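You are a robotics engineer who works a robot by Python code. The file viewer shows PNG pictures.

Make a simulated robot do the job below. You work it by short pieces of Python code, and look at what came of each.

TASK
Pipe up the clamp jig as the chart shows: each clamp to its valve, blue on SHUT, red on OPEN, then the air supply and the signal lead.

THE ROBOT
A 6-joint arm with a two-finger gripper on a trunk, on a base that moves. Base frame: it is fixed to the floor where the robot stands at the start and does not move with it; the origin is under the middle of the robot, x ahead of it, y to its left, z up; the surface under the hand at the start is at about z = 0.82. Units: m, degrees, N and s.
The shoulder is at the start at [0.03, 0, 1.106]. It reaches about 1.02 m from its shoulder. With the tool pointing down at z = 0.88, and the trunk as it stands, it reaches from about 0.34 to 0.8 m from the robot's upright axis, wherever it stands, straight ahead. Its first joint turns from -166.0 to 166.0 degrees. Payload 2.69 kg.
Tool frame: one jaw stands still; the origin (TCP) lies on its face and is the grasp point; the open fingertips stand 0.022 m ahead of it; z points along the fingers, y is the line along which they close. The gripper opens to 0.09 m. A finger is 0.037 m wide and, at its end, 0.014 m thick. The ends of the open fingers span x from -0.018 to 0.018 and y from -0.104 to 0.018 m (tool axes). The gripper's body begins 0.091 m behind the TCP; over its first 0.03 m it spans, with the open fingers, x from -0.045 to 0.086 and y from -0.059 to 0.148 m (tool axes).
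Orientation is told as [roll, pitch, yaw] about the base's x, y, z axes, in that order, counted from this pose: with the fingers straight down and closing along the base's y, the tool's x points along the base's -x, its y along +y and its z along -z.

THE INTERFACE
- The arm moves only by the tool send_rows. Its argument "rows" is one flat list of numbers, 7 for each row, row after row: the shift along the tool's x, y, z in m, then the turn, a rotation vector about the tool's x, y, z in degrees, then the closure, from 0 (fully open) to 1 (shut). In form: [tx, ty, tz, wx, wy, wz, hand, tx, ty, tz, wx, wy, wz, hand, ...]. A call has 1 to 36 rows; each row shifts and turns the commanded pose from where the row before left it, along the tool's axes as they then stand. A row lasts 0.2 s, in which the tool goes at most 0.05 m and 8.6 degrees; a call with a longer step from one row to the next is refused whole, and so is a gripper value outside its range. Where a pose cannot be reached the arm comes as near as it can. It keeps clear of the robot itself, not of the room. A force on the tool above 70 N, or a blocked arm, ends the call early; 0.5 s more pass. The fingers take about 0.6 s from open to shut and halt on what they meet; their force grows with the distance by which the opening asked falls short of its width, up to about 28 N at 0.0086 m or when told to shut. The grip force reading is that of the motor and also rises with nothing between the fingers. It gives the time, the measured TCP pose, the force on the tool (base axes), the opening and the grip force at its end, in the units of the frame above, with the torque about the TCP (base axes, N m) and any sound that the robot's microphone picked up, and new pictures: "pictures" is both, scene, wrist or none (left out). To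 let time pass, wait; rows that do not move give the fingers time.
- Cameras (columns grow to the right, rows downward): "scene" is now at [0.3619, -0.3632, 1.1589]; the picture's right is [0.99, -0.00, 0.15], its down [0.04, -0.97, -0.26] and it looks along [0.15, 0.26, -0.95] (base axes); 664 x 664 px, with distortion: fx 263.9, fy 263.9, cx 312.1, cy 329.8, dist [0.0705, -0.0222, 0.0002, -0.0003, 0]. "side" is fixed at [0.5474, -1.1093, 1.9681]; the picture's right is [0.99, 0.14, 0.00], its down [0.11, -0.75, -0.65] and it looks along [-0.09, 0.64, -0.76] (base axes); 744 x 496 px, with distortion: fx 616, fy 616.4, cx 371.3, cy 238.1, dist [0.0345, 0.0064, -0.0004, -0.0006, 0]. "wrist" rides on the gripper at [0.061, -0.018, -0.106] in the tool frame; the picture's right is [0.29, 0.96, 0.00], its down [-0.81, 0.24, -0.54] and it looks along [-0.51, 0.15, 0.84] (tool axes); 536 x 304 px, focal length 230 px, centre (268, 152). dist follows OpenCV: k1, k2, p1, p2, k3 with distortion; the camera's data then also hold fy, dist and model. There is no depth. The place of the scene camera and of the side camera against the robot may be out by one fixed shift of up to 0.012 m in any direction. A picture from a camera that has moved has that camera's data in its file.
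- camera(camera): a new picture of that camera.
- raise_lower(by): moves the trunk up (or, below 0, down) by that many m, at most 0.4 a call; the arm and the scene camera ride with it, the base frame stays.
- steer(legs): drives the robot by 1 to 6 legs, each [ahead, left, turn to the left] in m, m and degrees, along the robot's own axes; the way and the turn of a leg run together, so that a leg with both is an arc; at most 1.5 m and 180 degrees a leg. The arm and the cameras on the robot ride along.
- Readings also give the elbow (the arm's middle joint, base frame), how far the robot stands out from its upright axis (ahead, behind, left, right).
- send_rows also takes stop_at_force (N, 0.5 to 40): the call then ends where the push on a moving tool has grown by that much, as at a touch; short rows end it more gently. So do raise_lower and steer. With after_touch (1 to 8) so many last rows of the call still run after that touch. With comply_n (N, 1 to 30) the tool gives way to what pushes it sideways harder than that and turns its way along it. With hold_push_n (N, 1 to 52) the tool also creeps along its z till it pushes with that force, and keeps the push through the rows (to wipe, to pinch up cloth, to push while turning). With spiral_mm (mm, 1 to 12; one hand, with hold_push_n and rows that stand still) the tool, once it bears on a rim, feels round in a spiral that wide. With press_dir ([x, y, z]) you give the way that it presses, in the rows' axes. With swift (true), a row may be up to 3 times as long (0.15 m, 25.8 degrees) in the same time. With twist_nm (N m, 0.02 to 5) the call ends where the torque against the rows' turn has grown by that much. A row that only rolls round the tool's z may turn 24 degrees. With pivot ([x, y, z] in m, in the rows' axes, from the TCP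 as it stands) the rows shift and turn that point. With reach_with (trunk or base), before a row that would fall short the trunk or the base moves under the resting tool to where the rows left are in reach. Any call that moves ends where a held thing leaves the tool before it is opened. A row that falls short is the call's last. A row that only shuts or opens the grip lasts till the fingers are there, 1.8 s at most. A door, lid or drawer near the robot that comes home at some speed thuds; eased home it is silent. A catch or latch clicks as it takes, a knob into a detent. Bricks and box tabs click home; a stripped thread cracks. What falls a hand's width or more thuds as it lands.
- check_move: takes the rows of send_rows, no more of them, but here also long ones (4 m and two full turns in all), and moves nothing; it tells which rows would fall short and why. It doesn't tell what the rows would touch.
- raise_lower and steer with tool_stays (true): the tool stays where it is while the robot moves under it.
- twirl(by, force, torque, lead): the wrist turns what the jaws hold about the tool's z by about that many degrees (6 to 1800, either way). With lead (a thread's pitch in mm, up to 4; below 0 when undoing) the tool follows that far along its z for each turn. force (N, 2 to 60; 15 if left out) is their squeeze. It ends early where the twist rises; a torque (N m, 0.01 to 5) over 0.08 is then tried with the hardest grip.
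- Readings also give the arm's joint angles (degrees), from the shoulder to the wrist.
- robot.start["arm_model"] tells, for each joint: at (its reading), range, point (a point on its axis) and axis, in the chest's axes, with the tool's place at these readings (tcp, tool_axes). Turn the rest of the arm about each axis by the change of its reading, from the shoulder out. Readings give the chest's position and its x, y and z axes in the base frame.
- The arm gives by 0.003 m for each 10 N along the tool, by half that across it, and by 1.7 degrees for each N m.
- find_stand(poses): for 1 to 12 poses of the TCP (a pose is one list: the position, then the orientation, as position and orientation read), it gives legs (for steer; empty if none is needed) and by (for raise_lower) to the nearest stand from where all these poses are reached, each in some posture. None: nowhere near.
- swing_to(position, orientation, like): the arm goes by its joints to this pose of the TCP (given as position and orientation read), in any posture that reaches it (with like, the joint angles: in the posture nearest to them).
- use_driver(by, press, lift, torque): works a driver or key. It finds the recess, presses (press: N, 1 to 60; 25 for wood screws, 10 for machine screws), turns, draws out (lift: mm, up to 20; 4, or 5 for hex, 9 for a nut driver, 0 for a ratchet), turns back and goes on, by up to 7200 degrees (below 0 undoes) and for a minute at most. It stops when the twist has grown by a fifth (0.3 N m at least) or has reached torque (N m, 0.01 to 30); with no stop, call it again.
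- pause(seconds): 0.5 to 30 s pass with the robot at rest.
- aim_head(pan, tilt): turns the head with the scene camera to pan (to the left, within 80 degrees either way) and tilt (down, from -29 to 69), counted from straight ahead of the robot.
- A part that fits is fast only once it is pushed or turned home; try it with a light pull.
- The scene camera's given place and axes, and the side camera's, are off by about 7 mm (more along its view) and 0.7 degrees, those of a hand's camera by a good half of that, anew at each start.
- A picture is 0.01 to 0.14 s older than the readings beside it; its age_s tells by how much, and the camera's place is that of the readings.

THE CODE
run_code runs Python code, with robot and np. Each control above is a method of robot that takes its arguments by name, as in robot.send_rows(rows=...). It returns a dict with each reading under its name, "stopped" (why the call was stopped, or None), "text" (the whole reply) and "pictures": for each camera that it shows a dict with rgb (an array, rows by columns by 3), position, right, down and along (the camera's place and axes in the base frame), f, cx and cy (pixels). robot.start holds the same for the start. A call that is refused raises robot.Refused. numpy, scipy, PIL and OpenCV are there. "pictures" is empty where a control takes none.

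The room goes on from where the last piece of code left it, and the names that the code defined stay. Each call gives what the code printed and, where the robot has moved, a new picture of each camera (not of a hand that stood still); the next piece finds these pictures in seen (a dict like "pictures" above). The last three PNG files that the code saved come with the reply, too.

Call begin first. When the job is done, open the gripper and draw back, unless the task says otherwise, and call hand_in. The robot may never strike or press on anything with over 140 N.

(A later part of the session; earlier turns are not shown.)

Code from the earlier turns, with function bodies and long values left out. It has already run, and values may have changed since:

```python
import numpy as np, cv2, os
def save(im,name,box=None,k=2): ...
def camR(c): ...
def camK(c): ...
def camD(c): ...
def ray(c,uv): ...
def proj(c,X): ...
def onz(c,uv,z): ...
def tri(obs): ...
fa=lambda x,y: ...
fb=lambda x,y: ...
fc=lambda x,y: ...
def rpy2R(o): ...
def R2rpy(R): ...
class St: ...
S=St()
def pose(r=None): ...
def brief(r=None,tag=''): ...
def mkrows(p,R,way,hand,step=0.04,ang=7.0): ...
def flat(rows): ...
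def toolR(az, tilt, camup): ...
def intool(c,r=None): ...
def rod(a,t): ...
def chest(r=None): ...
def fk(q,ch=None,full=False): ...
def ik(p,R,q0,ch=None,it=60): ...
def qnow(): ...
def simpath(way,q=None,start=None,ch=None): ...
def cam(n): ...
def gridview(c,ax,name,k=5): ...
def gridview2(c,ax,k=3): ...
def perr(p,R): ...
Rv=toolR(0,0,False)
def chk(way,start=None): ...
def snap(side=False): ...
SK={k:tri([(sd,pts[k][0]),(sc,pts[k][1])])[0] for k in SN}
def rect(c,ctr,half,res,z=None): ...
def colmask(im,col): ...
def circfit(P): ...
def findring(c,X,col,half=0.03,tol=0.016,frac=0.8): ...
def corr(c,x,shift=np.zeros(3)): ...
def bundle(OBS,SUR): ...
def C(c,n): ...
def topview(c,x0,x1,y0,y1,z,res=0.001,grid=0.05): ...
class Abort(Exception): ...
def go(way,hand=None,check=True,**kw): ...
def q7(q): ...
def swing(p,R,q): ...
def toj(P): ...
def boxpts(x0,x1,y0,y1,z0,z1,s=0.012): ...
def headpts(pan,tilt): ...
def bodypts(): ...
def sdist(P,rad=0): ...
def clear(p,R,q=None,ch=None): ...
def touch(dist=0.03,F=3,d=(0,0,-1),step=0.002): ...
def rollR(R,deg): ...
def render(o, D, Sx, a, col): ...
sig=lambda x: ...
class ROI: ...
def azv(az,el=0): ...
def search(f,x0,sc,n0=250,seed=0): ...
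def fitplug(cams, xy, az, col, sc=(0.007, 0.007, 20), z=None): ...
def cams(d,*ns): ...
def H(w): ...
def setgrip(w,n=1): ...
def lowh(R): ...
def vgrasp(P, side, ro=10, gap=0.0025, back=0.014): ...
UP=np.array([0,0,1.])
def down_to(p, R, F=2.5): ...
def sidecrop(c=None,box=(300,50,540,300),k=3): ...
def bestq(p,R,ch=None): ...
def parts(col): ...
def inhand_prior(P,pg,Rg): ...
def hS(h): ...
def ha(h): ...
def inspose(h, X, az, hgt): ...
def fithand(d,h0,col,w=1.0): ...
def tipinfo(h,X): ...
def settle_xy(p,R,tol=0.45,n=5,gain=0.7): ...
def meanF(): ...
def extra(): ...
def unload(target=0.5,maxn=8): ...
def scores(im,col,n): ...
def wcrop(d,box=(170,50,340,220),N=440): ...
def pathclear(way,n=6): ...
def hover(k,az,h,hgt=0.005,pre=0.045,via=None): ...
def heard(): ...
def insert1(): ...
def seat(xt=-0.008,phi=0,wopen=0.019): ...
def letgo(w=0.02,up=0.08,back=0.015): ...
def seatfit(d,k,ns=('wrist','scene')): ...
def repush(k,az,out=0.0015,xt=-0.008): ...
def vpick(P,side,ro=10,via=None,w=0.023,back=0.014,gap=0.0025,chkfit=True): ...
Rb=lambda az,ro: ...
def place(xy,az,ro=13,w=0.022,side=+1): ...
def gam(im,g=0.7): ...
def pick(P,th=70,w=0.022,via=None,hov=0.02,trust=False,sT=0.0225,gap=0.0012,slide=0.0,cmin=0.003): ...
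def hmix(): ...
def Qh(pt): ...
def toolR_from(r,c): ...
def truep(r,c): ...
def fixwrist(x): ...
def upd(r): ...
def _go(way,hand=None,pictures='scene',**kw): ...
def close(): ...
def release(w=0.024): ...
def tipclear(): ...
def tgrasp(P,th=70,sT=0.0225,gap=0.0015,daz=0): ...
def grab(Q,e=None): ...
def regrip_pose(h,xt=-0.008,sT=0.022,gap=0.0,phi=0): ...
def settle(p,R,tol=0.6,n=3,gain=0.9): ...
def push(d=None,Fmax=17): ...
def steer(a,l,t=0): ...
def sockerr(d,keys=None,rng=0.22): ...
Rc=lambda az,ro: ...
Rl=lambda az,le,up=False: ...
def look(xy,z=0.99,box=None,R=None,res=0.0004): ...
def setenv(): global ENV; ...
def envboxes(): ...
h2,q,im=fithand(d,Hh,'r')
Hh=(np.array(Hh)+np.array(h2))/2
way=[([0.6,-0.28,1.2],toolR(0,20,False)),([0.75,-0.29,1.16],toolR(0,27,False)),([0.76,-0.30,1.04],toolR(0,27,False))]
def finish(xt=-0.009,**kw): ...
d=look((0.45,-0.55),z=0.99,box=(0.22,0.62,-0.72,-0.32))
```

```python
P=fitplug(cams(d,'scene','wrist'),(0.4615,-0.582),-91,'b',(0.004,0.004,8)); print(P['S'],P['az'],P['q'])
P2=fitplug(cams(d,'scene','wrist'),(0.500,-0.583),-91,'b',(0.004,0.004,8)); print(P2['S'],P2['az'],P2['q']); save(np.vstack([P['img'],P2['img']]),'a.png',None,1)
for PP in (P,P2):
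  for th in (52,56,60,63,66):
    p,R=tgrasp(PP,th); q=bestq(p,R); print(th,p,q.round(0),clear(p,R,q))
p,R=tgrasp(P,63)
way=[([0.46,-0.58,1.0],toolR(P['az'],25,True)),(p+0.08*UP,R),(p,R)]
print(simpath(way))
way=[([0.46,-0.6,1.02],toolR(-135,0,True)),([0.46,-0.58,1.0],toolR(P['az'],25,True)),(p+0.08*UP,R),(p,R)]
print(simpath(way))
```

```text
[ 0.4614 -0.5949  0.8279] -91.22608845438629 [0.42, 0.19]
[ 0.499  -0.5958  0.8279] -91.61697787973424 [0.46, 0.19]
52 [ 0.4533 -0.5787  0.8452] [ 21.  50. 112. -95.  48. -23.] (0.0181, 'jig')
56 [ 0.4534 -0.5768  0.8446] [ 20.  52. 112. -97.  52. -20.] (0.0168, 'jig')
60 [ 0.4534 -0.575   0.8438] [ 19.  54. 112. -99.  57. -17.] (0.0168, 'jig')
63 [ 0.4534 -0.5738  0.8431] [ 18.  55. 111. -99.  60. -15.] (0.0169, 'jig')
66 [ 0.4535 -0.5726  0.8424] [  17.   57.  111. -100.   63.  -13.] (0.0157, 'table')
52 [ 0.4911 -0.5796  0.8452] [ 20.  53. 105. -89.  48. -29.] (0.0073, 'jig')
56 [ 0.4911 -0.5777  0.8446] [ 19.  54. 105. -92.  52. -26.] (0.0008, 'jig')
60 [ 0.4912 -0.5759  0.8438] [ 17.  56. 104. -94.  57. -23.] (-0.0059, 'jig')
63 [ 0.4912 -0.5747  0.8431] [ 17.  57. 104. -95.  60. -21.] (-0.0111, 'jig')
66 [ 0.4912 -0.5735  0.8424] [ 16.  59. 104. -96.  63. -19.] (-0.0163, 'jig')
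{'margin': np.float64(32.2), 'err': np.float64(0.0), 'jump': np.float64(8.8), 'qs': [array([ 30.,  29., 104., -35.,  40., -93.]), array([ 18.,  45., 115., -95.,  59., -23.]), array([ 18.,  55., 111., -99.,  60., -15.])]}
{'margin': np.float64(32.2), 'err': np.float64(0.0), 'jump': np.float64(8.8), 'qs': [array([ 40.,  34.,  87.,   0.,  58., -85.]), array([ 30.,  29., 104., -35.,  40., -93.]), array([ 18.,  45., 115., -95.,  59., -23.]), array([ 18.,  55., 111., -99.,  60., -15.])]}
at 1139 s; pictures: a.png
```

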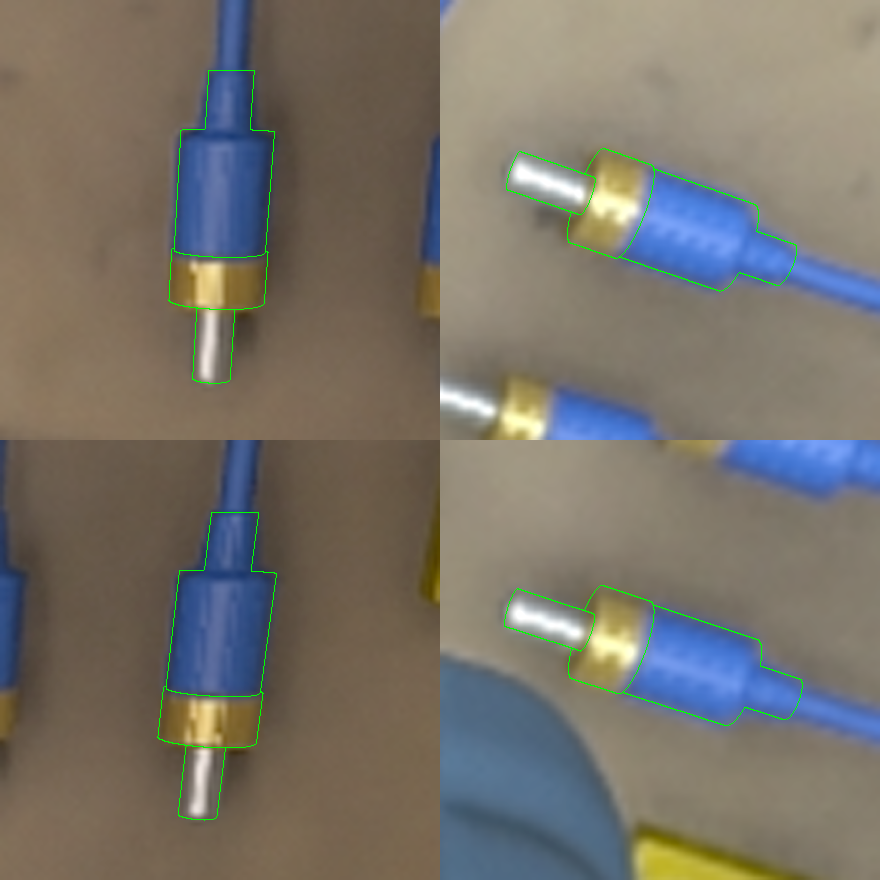

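```python
Hh=pick(P,th=63,w=0.0195,via=[([0.46,-0.6,1.02],toolR(-135,0,True)),([0.45,-0.58,1.0],toolR(P['az'],25,True))])
print(Hh); brief()
```

```text
pick [ 0.4537 -0.5738  0.8431] clear (0.0166, 'jig')
refit [-0.9 -0.4  0. ] -0.6 [0.23]
down: dz 0.3 xy err [ 0.3 -0.4] F [0.2, -1.2, 2.2] True
width 0.0129 27.8 prior [-0.0041 -0.0069  0.026  62.7539  0.    ] fit [-0.0045 -0.0069  0.0267 63.7869 -1.7979] 0.26
[-0.0043 -0.0069  0.0263 63.2704 -1.7979]
 t 1156.3 p [0.45362, -0.57391, 0.8643] o [0.317, 62.645, 88.947] F [-0.5, 0.2, 0.3] w 0.0129 g 27.8 q [17.9, 51.7, 0.0, 113.0, -98.3, 59.4, -17.0] 
   >> mean force: [-0.47, 0.29, -0.35] | joints allow a turn about the tool's z of: [190.0, -150.0]
at 1156 s; pictures: scene, wrist, side, a.png
```

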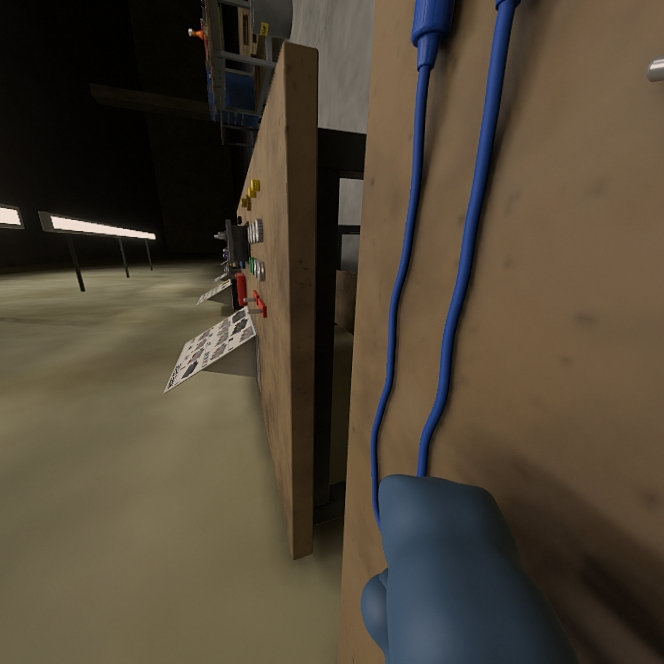

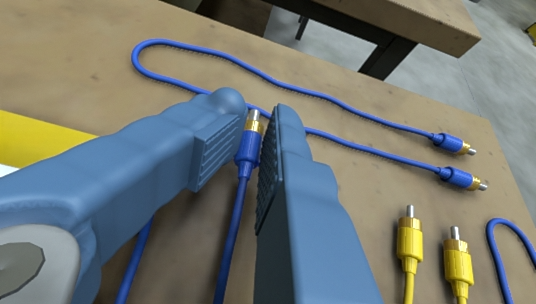

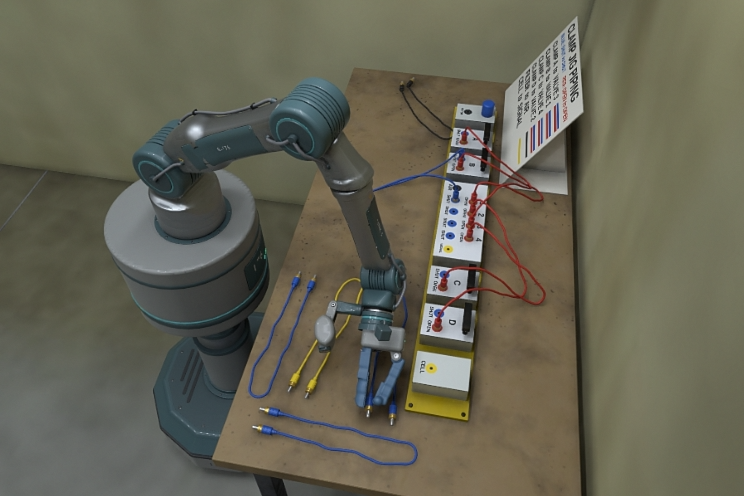

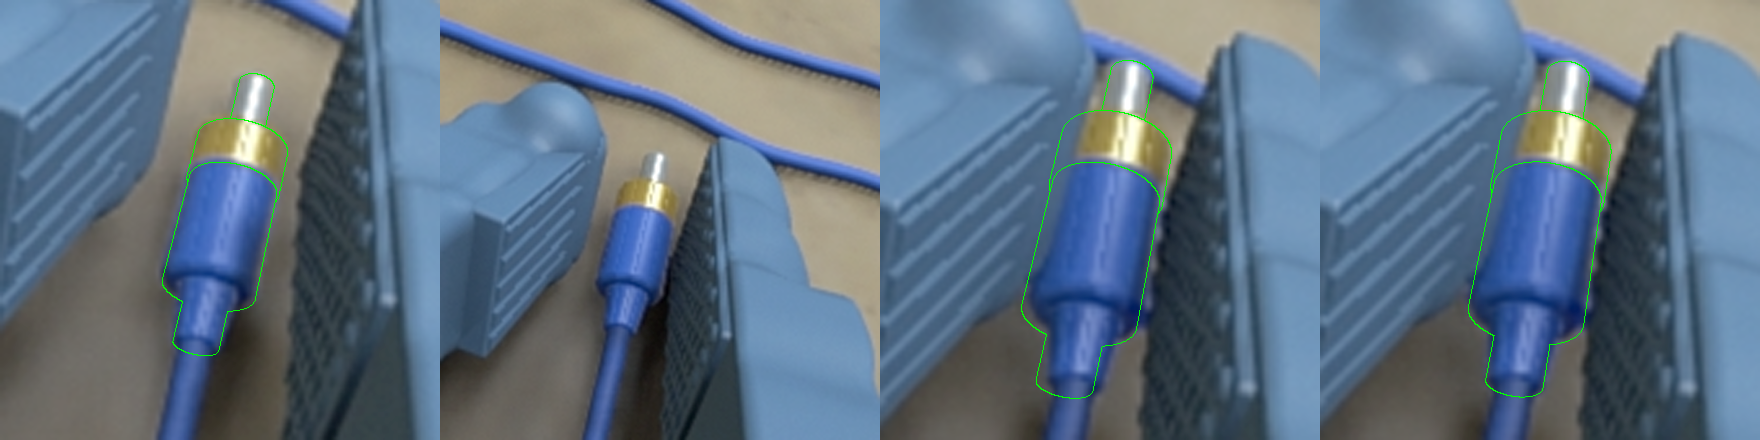

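```python
Rp=S.cmd[1]
way=[(S.cmd[0]+np.array([-0.005,0.03,0.08]),Rp),([0.44,-0.40,1.02],toolR(P['az'],25,True)),([0.38,-0.2,1.05],toolR(70,0,False)),([0.31,-0.02,1.05],toolR(45,0,False))]
print(simpath(way),pathclear(way))
go(way,step=0.015,ang=5); print(meanF()); brief()
```

```text
{'margin': np.float64(16.9), 'err': np.float64(0.0), 'jump': np.float64(6.5), 'qs': [array([ 15.,  41., 118., -92.,  60., -24.]), array([ 11.,  18., 118., -36.,  45., -74.]), array([ -2.,   5., 127.,   0.,  48., -68.]), array([-32.,   3., 129.,   0.,  48., -13.])]} (0.0276, 'table')
[0.3 0.5 0. ]
 t 1167.1 p [0.30905, -0.01995, 1.05143] o [-0.084, -0.275, 45.27] F [0.3, 0.5, 0.0] w 0.0129 g 28.1 q [-32.1, 2.3, 0.0, 129.4, 0.0, 48.0, -13.2] 
   >> joints allow a turn about the tool's z of: [180.0, -160.0]
at 1167 s; pictures: scene, wrist, side
```

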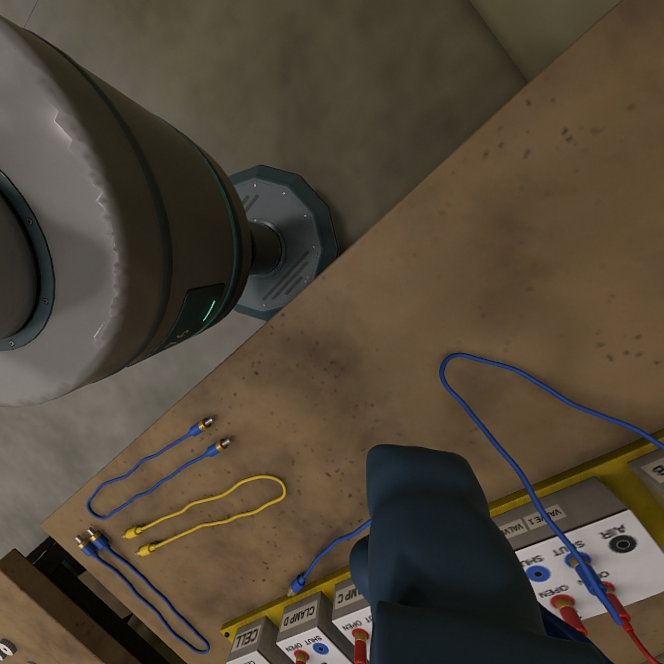

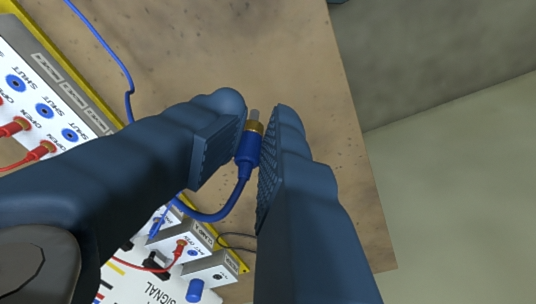

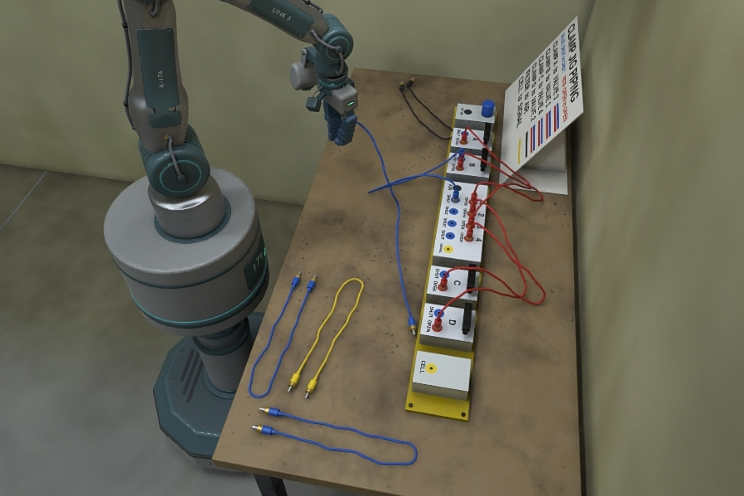

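```python
way=[([0.24,0.01,1.07],toolR(45,0,False)),([0.17,0.08,1.09],toolR(60,0,False))]
print(simpath(way),pathclear(way),chk(way))
go(way,step=0.012,ang=5); print(meanF()); brief()
```

```text
{'margin': np.float64(13.8), 'err': np.float64(0.0), 'jump': np.float64(3.0), 'qs': [array([-42.,  -4., 133.,   0.,  51.,  -3.]), array([-59.,  -4., 130.,   0.,  54.,  -1.])]} (0.1878, 'table') every row is in reach
[ 0.1 -0.1  0.1]
 t 1170.7 p [0.16974, 0.08045, 1.09103] o [0.285, 0.164, 60.104] F [0.1, -0.1, 0.1] w 0.0129 g 27.7 q [-59.8, -4.2, 0.0, 129.4, 0.4, 54.9, -0.5] 
   >> joints allow a turn about the tool's z of: [170.0, -170.0]
at 1171 s; pictures: scene, wrist, side
```

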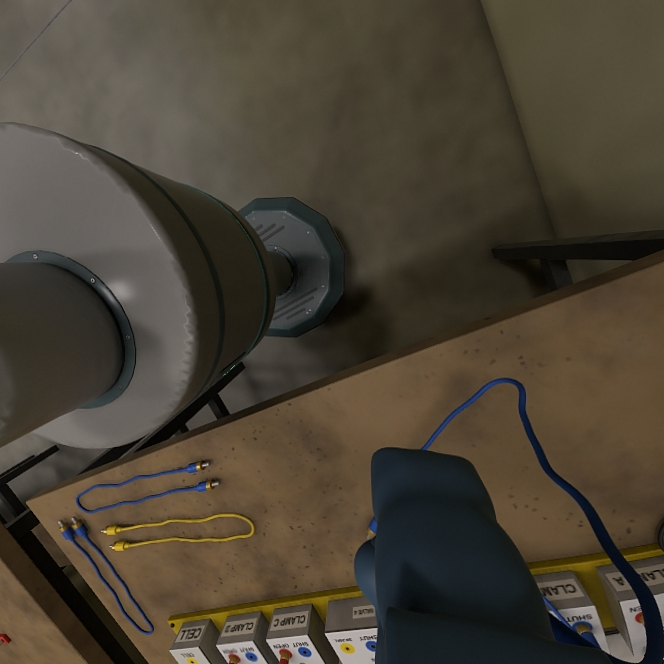

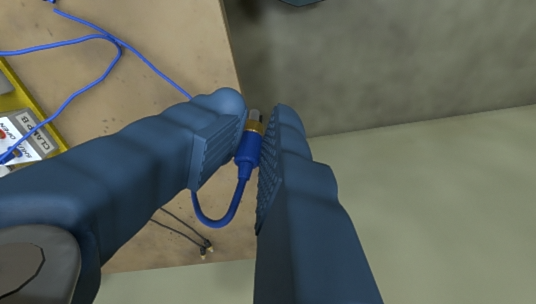

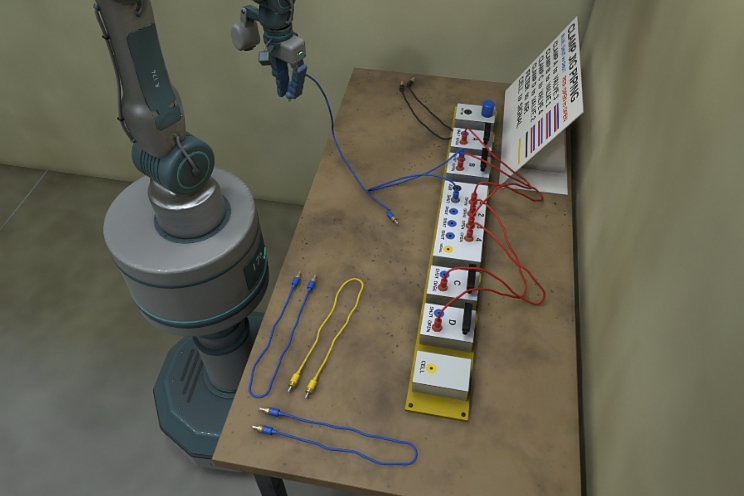

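```python
way=[([0.26,0.0,1.22],toolR(40,0,False)),([0.32,-0.10,1.27],toolR(10,0,False)),([0.37,-0.22,1.25],toolR(-20,0,False)),([0.43,-0.33,1.17],toolR(-50,10,False))]
print(simpath(way),pathclear(way),chk(way))
go(way,step=0.012,ang=4); print(meanF()); brief()
```

```text
{'margin': np.float64(18.3), 'err': np.float64(0.0), 'jump': np.float64(3.3), 'qs': [array([-39., -11., 115.,   0.,  76.,  -2.]), array([-19., -11., 107.,   0.,  83.,   9.]), array([  2.,  -6., 106.,   0.,  80.,  18.]), array([ 12.,   2., 110.,  -7.,  60.,  41.])]} (0.2491, 'table') every row is in reach
[ 0.5 -0.7  0. ]
 t 1185.6 p [0.42985, -0.33062, 1.17081] o [-0.112, -10.168, -49.849] F [0.5, -0.7, 0.0] w 0.0129 g 27.7 q [11.8, 1.2, 0.0, 111.0, -7.3, 60.0, 41.2] 
   >> joints allow a turn about the tool's z of: [130.0, -210.0]
at 1186 s; pictures: scene, wrist, side
```

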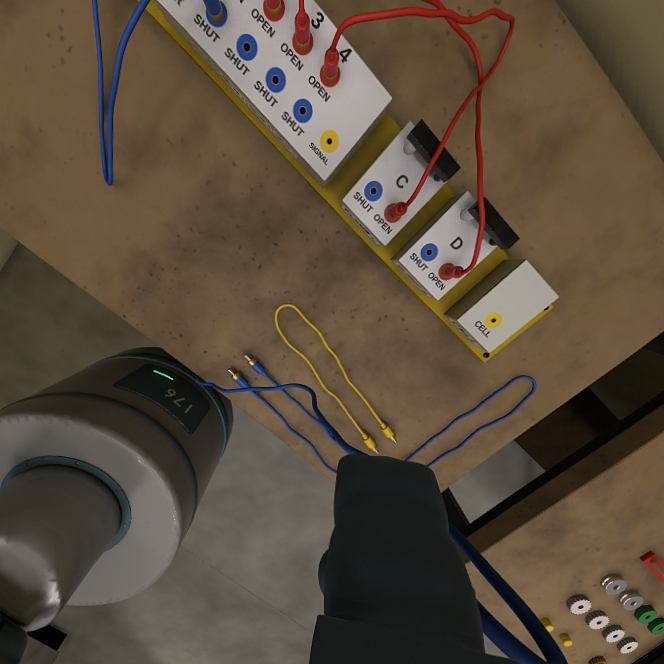

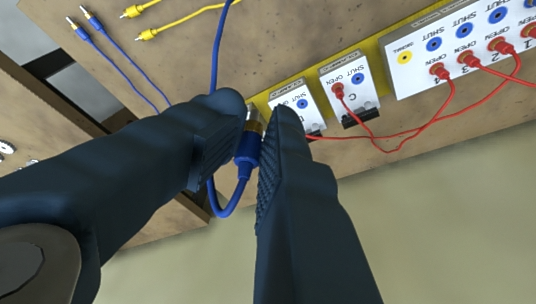

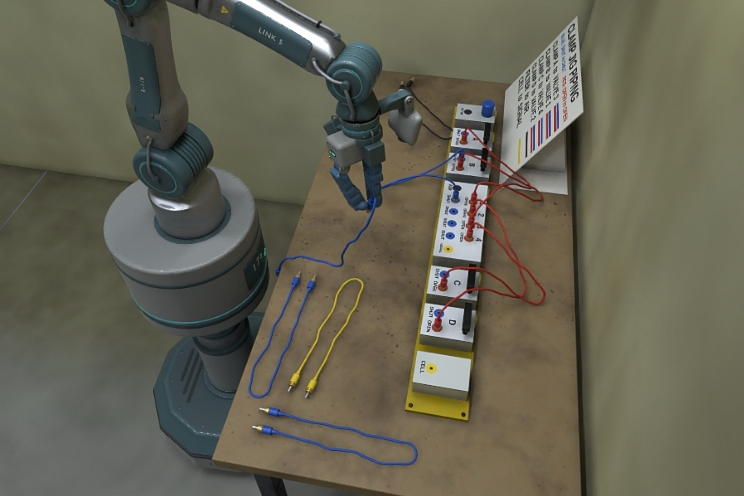

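```python
save(seen['side']['rgb'],'a.png',(230,200,400,330),6)
save(gam(seen['scene']['rgb']),'b.png',(140,320,380,480),5)
```

```text
at 1186 s; pictures: a.png, b.png
```

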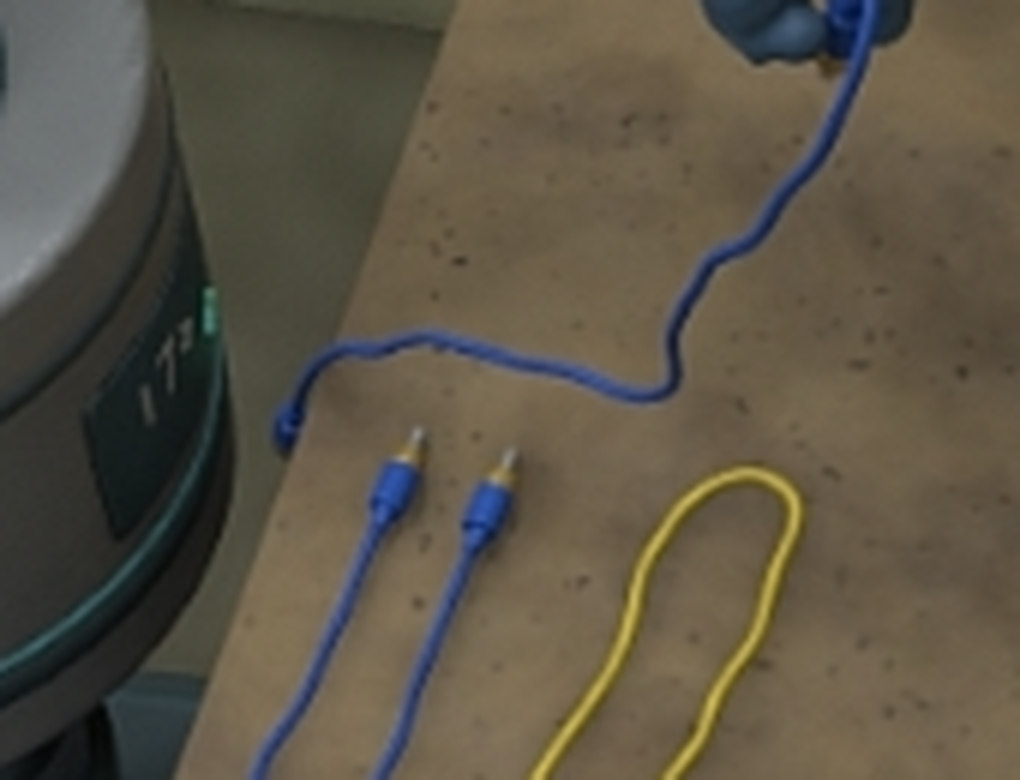

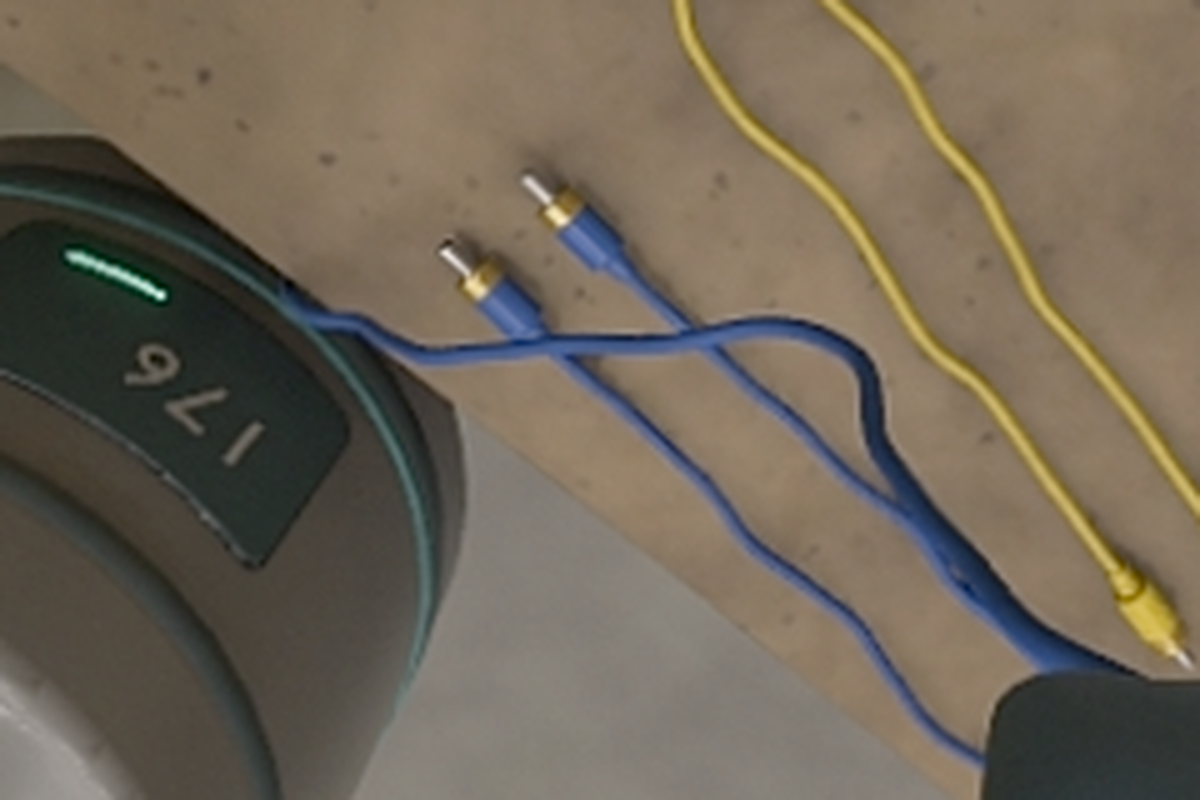

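```python
way=[([0.47,-0.30,1.27],toolR(-50,10,False)),([0.54,-0.33,1.28],toolR(-50,10,False))]
print(simpath(way),pathclear(way))
go(way,step=0.008,ang=4,stop_at_force=4); print(meanF()); brief()
```

```text
{'margin': np.float64(34.4), 'err': np.float64(0.0), 'jump': np.float64(4.3), 'qs': [array([ 7.,  5., 92., -7., 76., 44.]), array([10., 15., 76., -6., 81., 41.])]} (0.2545, 'wall')
[ 0.3  0.1 -1. ]
 t 1193.7 p [0.54015, -0.3302, 1.28077] o [-0.093, -10.152, -49.854] F [0.3, 0.1, -1.0] w 0.0129 g 27.9 q [9.3, 14.7, 0.0, 77.0, -6.7, 80.5, 41.2] 
   >> joints allow a turn about the tool's z of: [130.0, -210.0]
at 1194 s; pictures: scene, wrist, side
```

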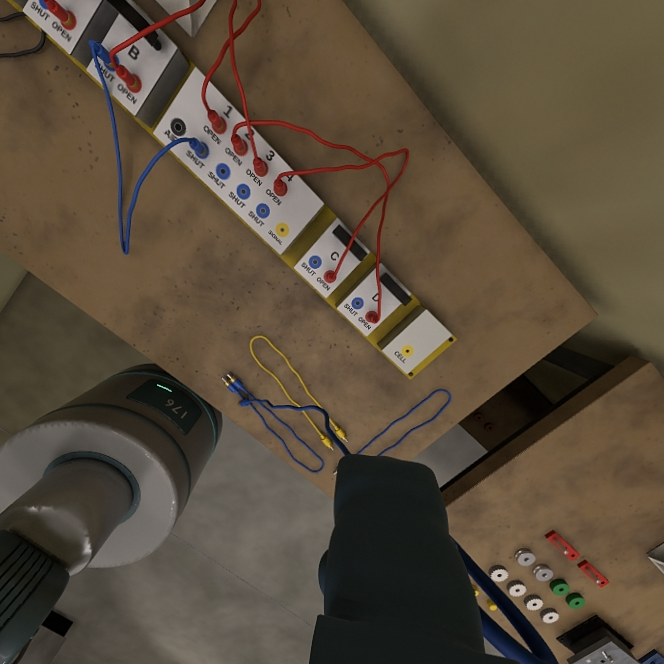

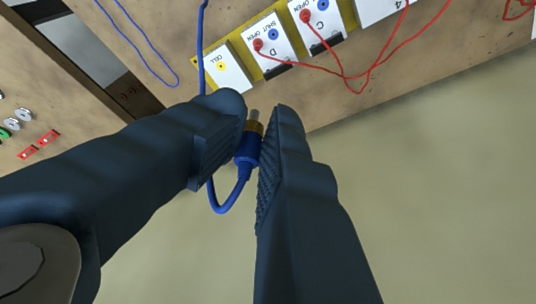

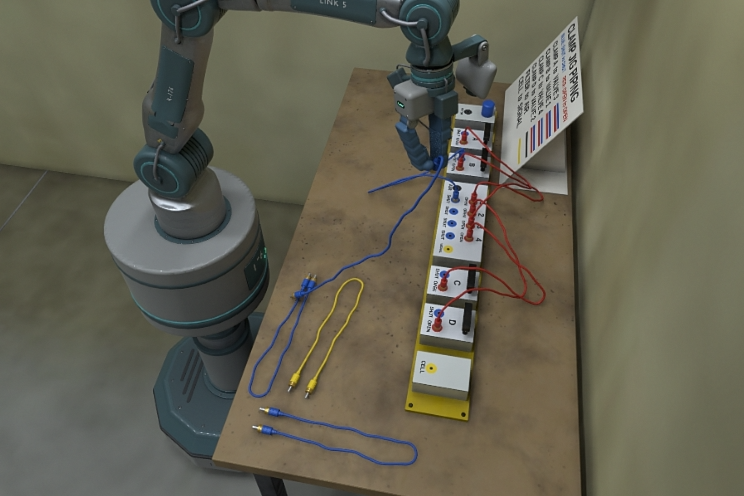

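```python
save(seen['side']['rgb'],'a.png',(260,240,380,330),8)
save(gam(seen['scene']['rgb']),'b.png',(200,350,360,480),6)
```

```text
at 1194 s; pictures: a.png, b.png
```

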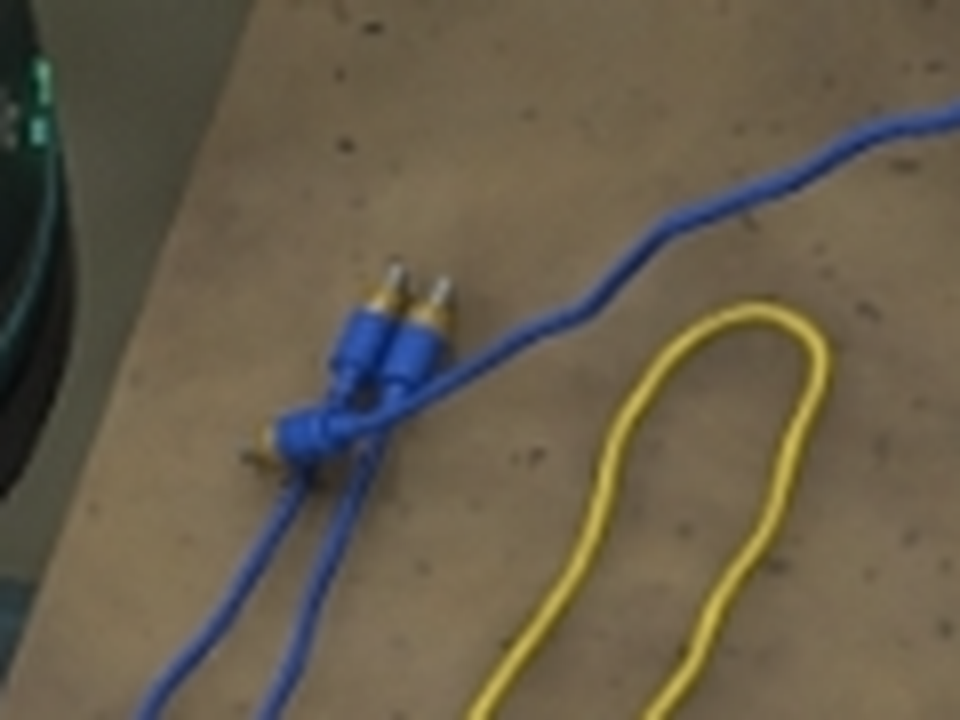

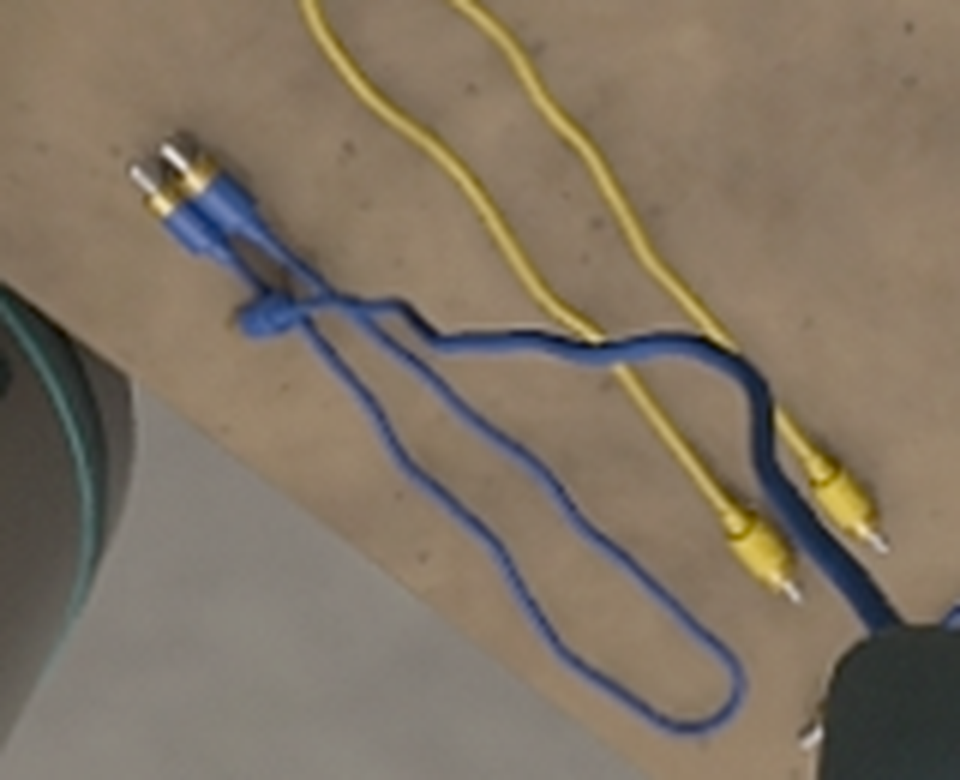

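```python
way=[([0.50,-0.32,1.36],toolR(-50,15,False)),([0.47,-0.31,1.43],toolR(-50,25,False))]
print(simpath(way),pathclear(way))
go(way,step=0.007,ang=3); print(meanF()); brief()
way=[([0.50,-0.22,1.43],toolR(-100,25,False))]
print(simpath(way),pathclear(way))
```

```text
{'margin': np.float64(27.5), 'err': np.float64(0.0), 'jump': np.float64(2.1), 'qs': [array([  8.,   8.,  74., -10.,  86.,  42.]), array([  3.,   2.,  73., -18.,  88.,  45.])]} (0.2625, 'wall')
[-1.1 -0.4  0. ]
 t 1198.9 p [0.46946, -0.31098, 1.43078] o [-0.022, -24.927, -49.771] F [-1.1, -0.4, 0.0] w 0.0129 g 28.2 q [2.9, 1.7, 0.0, 72.9, -17.9, 87.8, 44.8] 
   >> joints allow a turn about the tool's z of: [120.0, -210.0]
{'margin': np.float64(-4.1), 'err': np.float64(0.0), 'jump': np.float64(4.8), 'qs': [array([-10.,  23.,  44., -27., 119.,  98.])]} (0.2624, 'wall')
at 1199 s; pictures: scene, wrist, side
```

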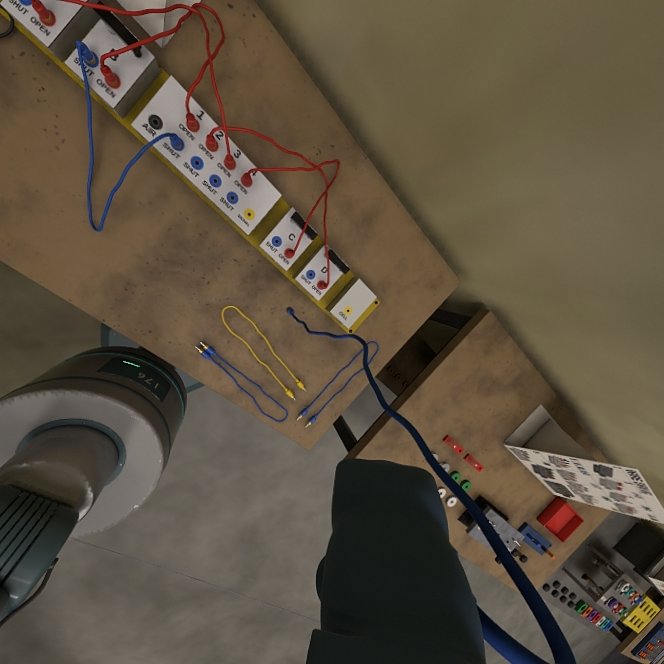

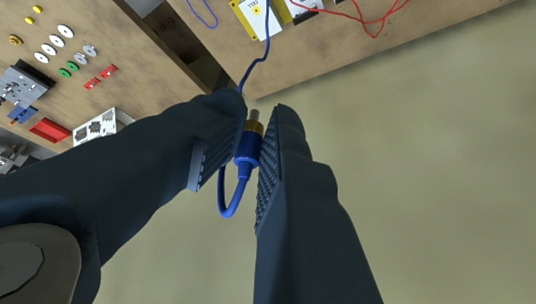

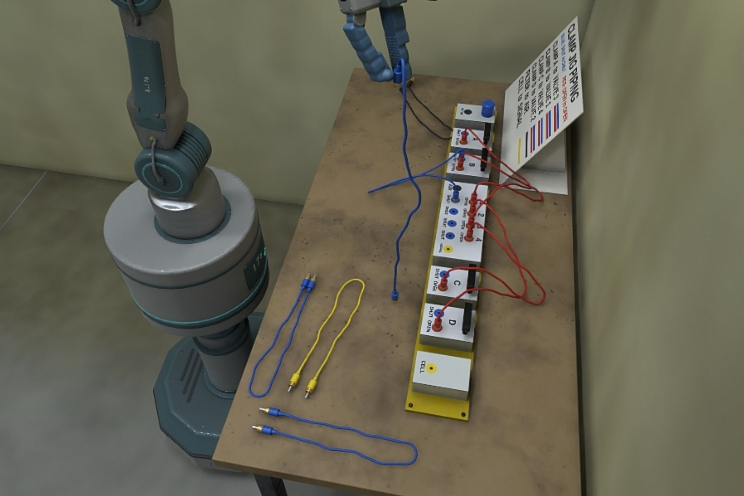

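```python
X=tri([(C(seen['scene'],'scene'),(290,311)),(C(seen['side'],'side'),(395,297))]) if True else None
print(X)
```

```text
(array([ 0.4863, -0.3741,  0.9187]), [0.0004, 0.0004])
at 1199 s; pictures: none, as the robot has not moved
```

```python
Ra=toolR(-50,20,False)
way=[([0.372,-0.02,1.42],Ra)]
print(simpath(way),chk(way))
go(way,step=0.008,ang=3); upd(robot.pause(seconds=1.5))
way=[([0.372,-0.02,1.365],Ra),([0.38,-0.07,1.32],Ra),([0.39,-0.16,1.25],Ra)]
print(simpath(way))
go(way,step=0.006,ang=3); brief()
```

```text
{'margin': np.float64(11.6), 'err': np.float64(0.0), 'jump': np.float64(2.7), 'qs': [array([-38.,   2.,  73., -20., 103.,  83.])]} every row is in reach
{'margin': np.float64(14.7), 'err': np.float64(0.0), 'jump': np.float64(4.7), 'qs': [array([-38.,  -0.,  84., -20.,  95.,  86.]), array([-32.,  -4.,  96., -20.,  86.,  83.]), array([-18.,  -8., 110., -19.,  71.,  74.])]}
 t 1220.0 p [0.38948, -0.1591, 1.24946] o [-0.114, -19.911, -49.631] F [0.1, -1.1, -0.2] w 0.0129 g 27.8 q [-19.1, -8.3, 0.0, 110.3, -19.6, 71.6, 74.0] 
   >> joints allow a turn about the tool's z of: [90.0, -240.0]
at 1220 s; pictures: scene, wrist, side
```

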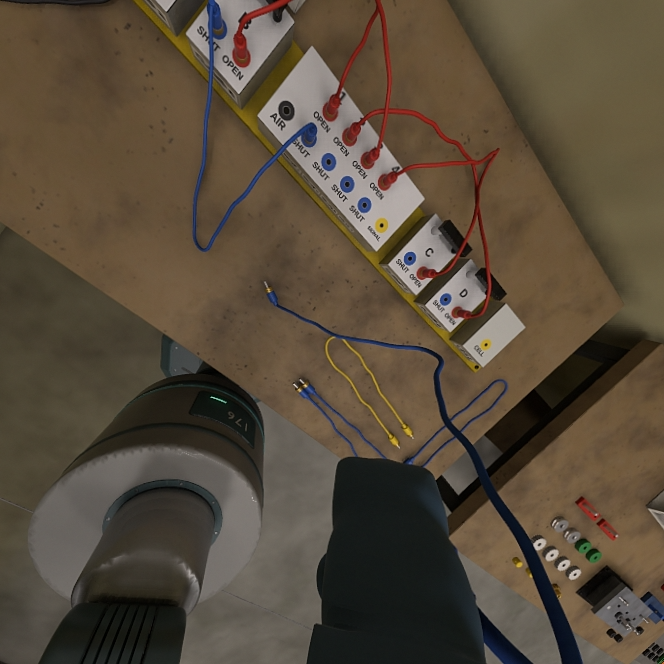

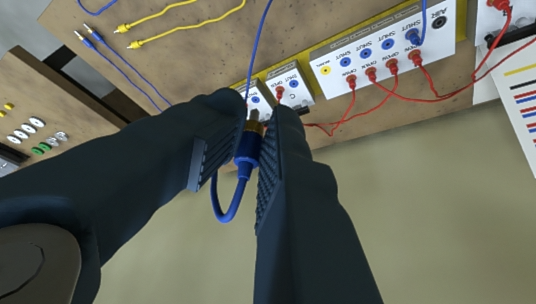

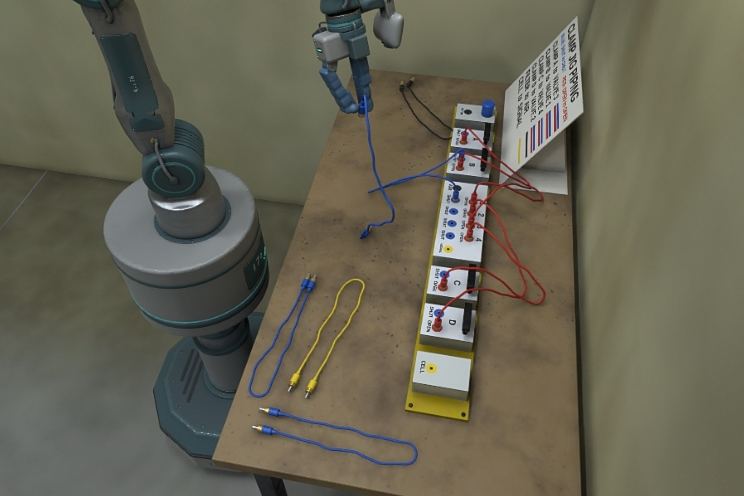

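```python
way=[([0.40,-0.27,1.17],toolR(-55,20,False)),([0.44,-0.36,1.07],toolR(-65,25,False)),([0.50,-0.38,1.0],toolR(-70,27,False))]
p,R=inspose(Hh,SK['Ds'],-70,0.005)
print(simpath(way+[(p+0.045*UP,R),(p,R)]),pathclear(way))
go(way,step=0.007,ang=3); d=snap(True)
h2,q,im=fithand(d,Hh,'b'); print(Hh,h2,q); save(im,'a.png',None,1); brief()
```

```text
{'margin': np.float64(23.5), 'err': np.float64(0.0), 'jump': np.float64(3.1), 'qs': [array([ -1.,  -6., 121., -20.,  55.,  66.]), array([  8.,   8., 123., -34.,  39.,  81.]), array([  8.,  23., 116., -43.,  36.,  96.]), array([  5.,  34., 104., -42.,  36.,  99.]), array([  5.,  39., 104., -47.,  33., 105.])]} (0.0754, 'plugDo')
[-0.0043 -0.0069  0.0263 63.2704 -1.7979] [-0.0046 -0.0067  0.0267 63.1396 -1.5607] 0.6
 t 1232.7 p [0.49929, -0.37878, 1.00005] o [-0.216, -26.646, -69.408] F [0.2, 0.9, -0.5] w 0.0129 g 28.0 q [7.9, 21.6, 0.0, 116.8, -42.4, 35.8, 95.3] 
   >> mean force: [0.02, 0.08, -0.17] | joints allow a turn about the tool's z of: [70.0, -270.0]
at 1233 s; pictures: scene, wrist, side, a.png
```

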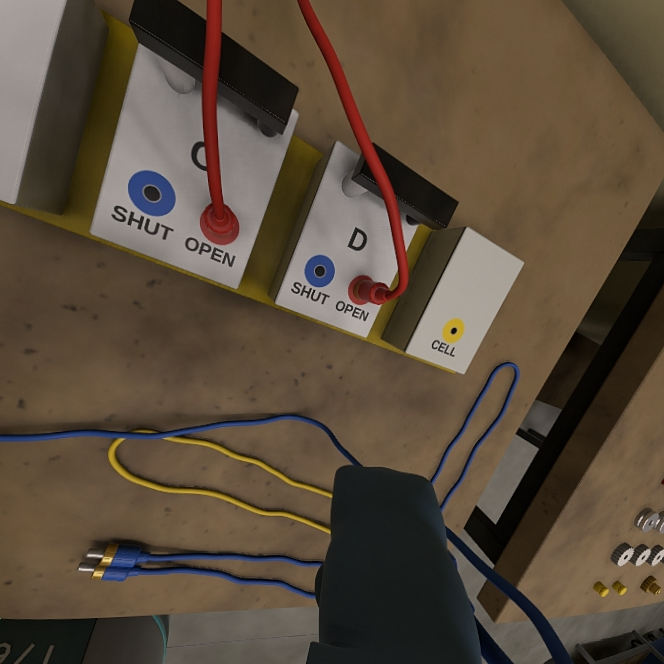

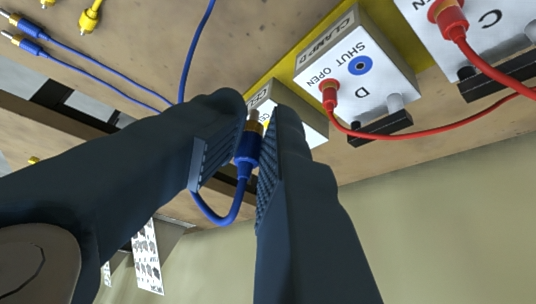

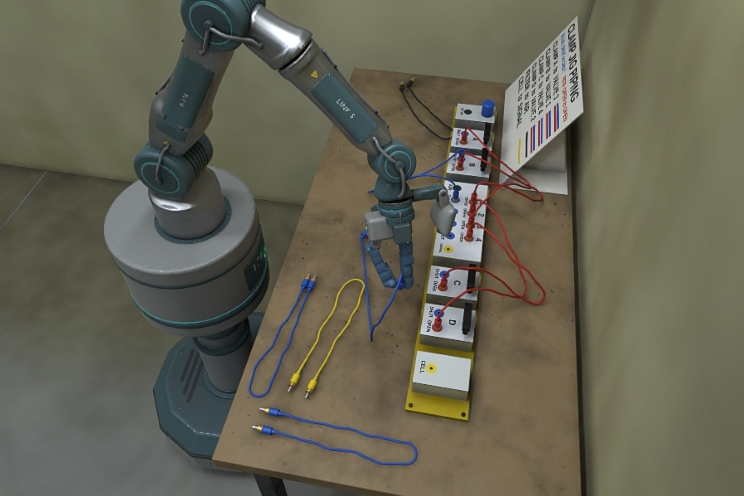

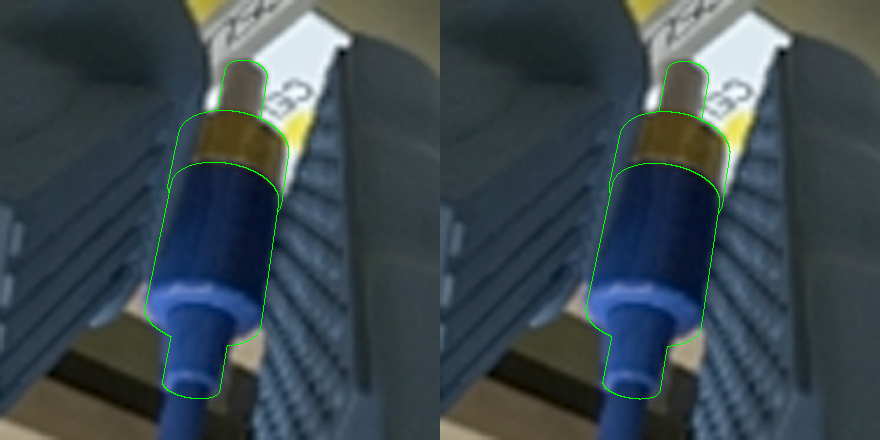

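```python
Hh=(np.array(Hh)+np.array(h2))/2
hover('Ds',-65,Hh,pre=0.04)
```

```text
clear (0.0197, 'plugDo') (0.0182, 'barC')
{'wrist': [('Ds', array([ 0.4, -0.3]))], 'scene': [('Cs', array([-0., -0.])), ('Ds', array([-0.1, -0.1]))]}
tip [0.2 0.5 5. ] [-0.03  0.26 -0.38] [4.8, 36.9, 0.0, 107.2, -49.5, 29.4, 102.8]
at 1239 s; pictures: scene, wrist, side, a.png
```

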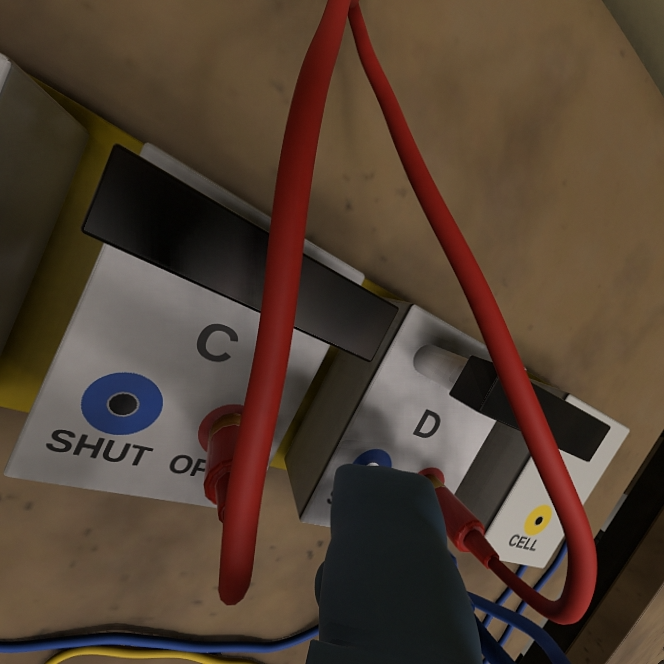

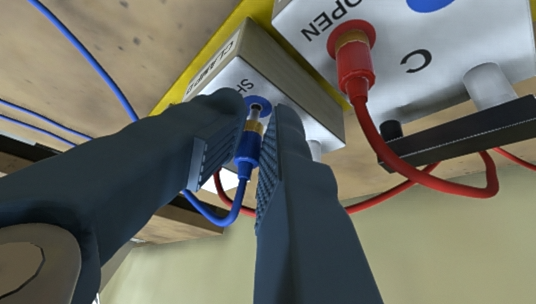

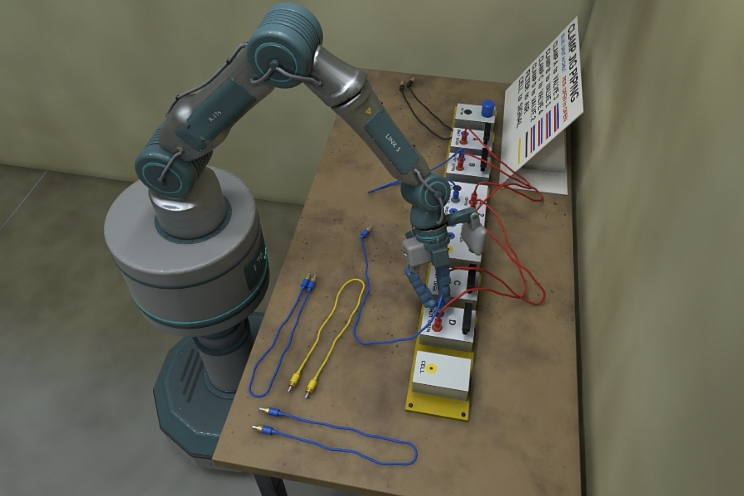

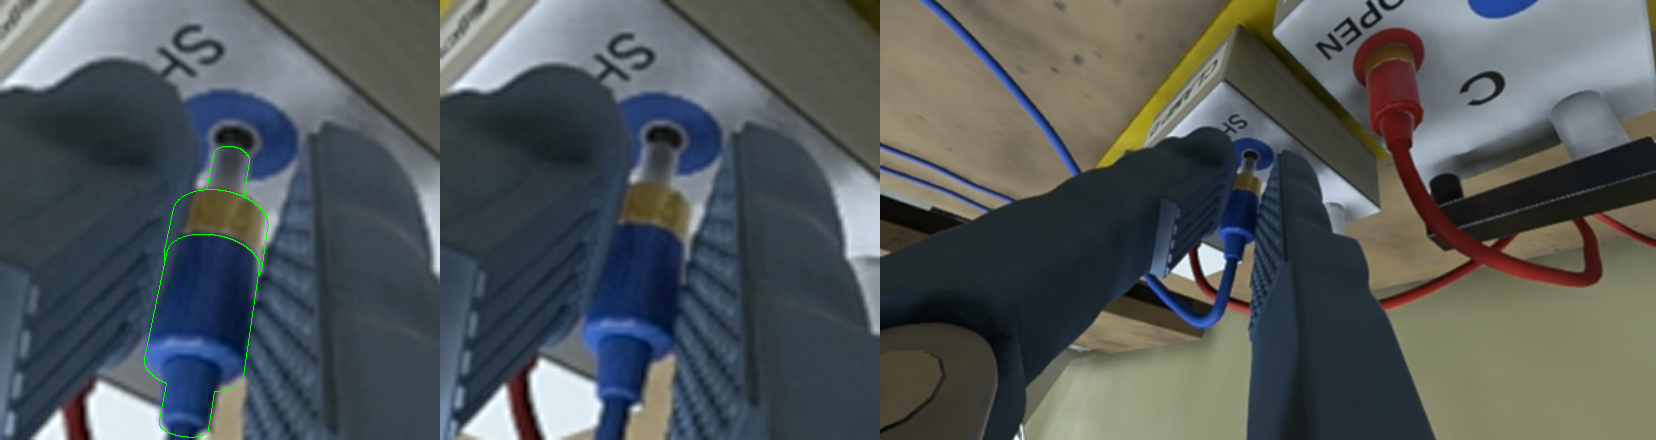

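```python
print(finish()); brief()
```

```text
rim [ 0.5  0.6 -0.4] [ 0.78 -1.04  5.18] [(np.float64(3.5), np.float64(-0.6)), (np.float64(2.1), np.float64(-0.2)), (np.float64(0.8), np.float64(-0.2)), (np.float64(-0.2), np.float64(0.6)), (np.float64(-0.4), np.float64(5.2))]
False
 t 1242.8 p [0.5798, -0.35133, 0.90593] o [1.961, -26.855, -65.595] F [0.5, -1.2, 5.6] w 0.0129 g 27.9 q [4.6, 37.6, 0.0, 107.3, -50.9, 29.1, 104.5] 
   >> mean force: [0.78, -1.04, 5.18] | joints allow a turn about the tool's z of: [70.0, -270.0]
at 1243 s; pictures: scene, wrist, side
```

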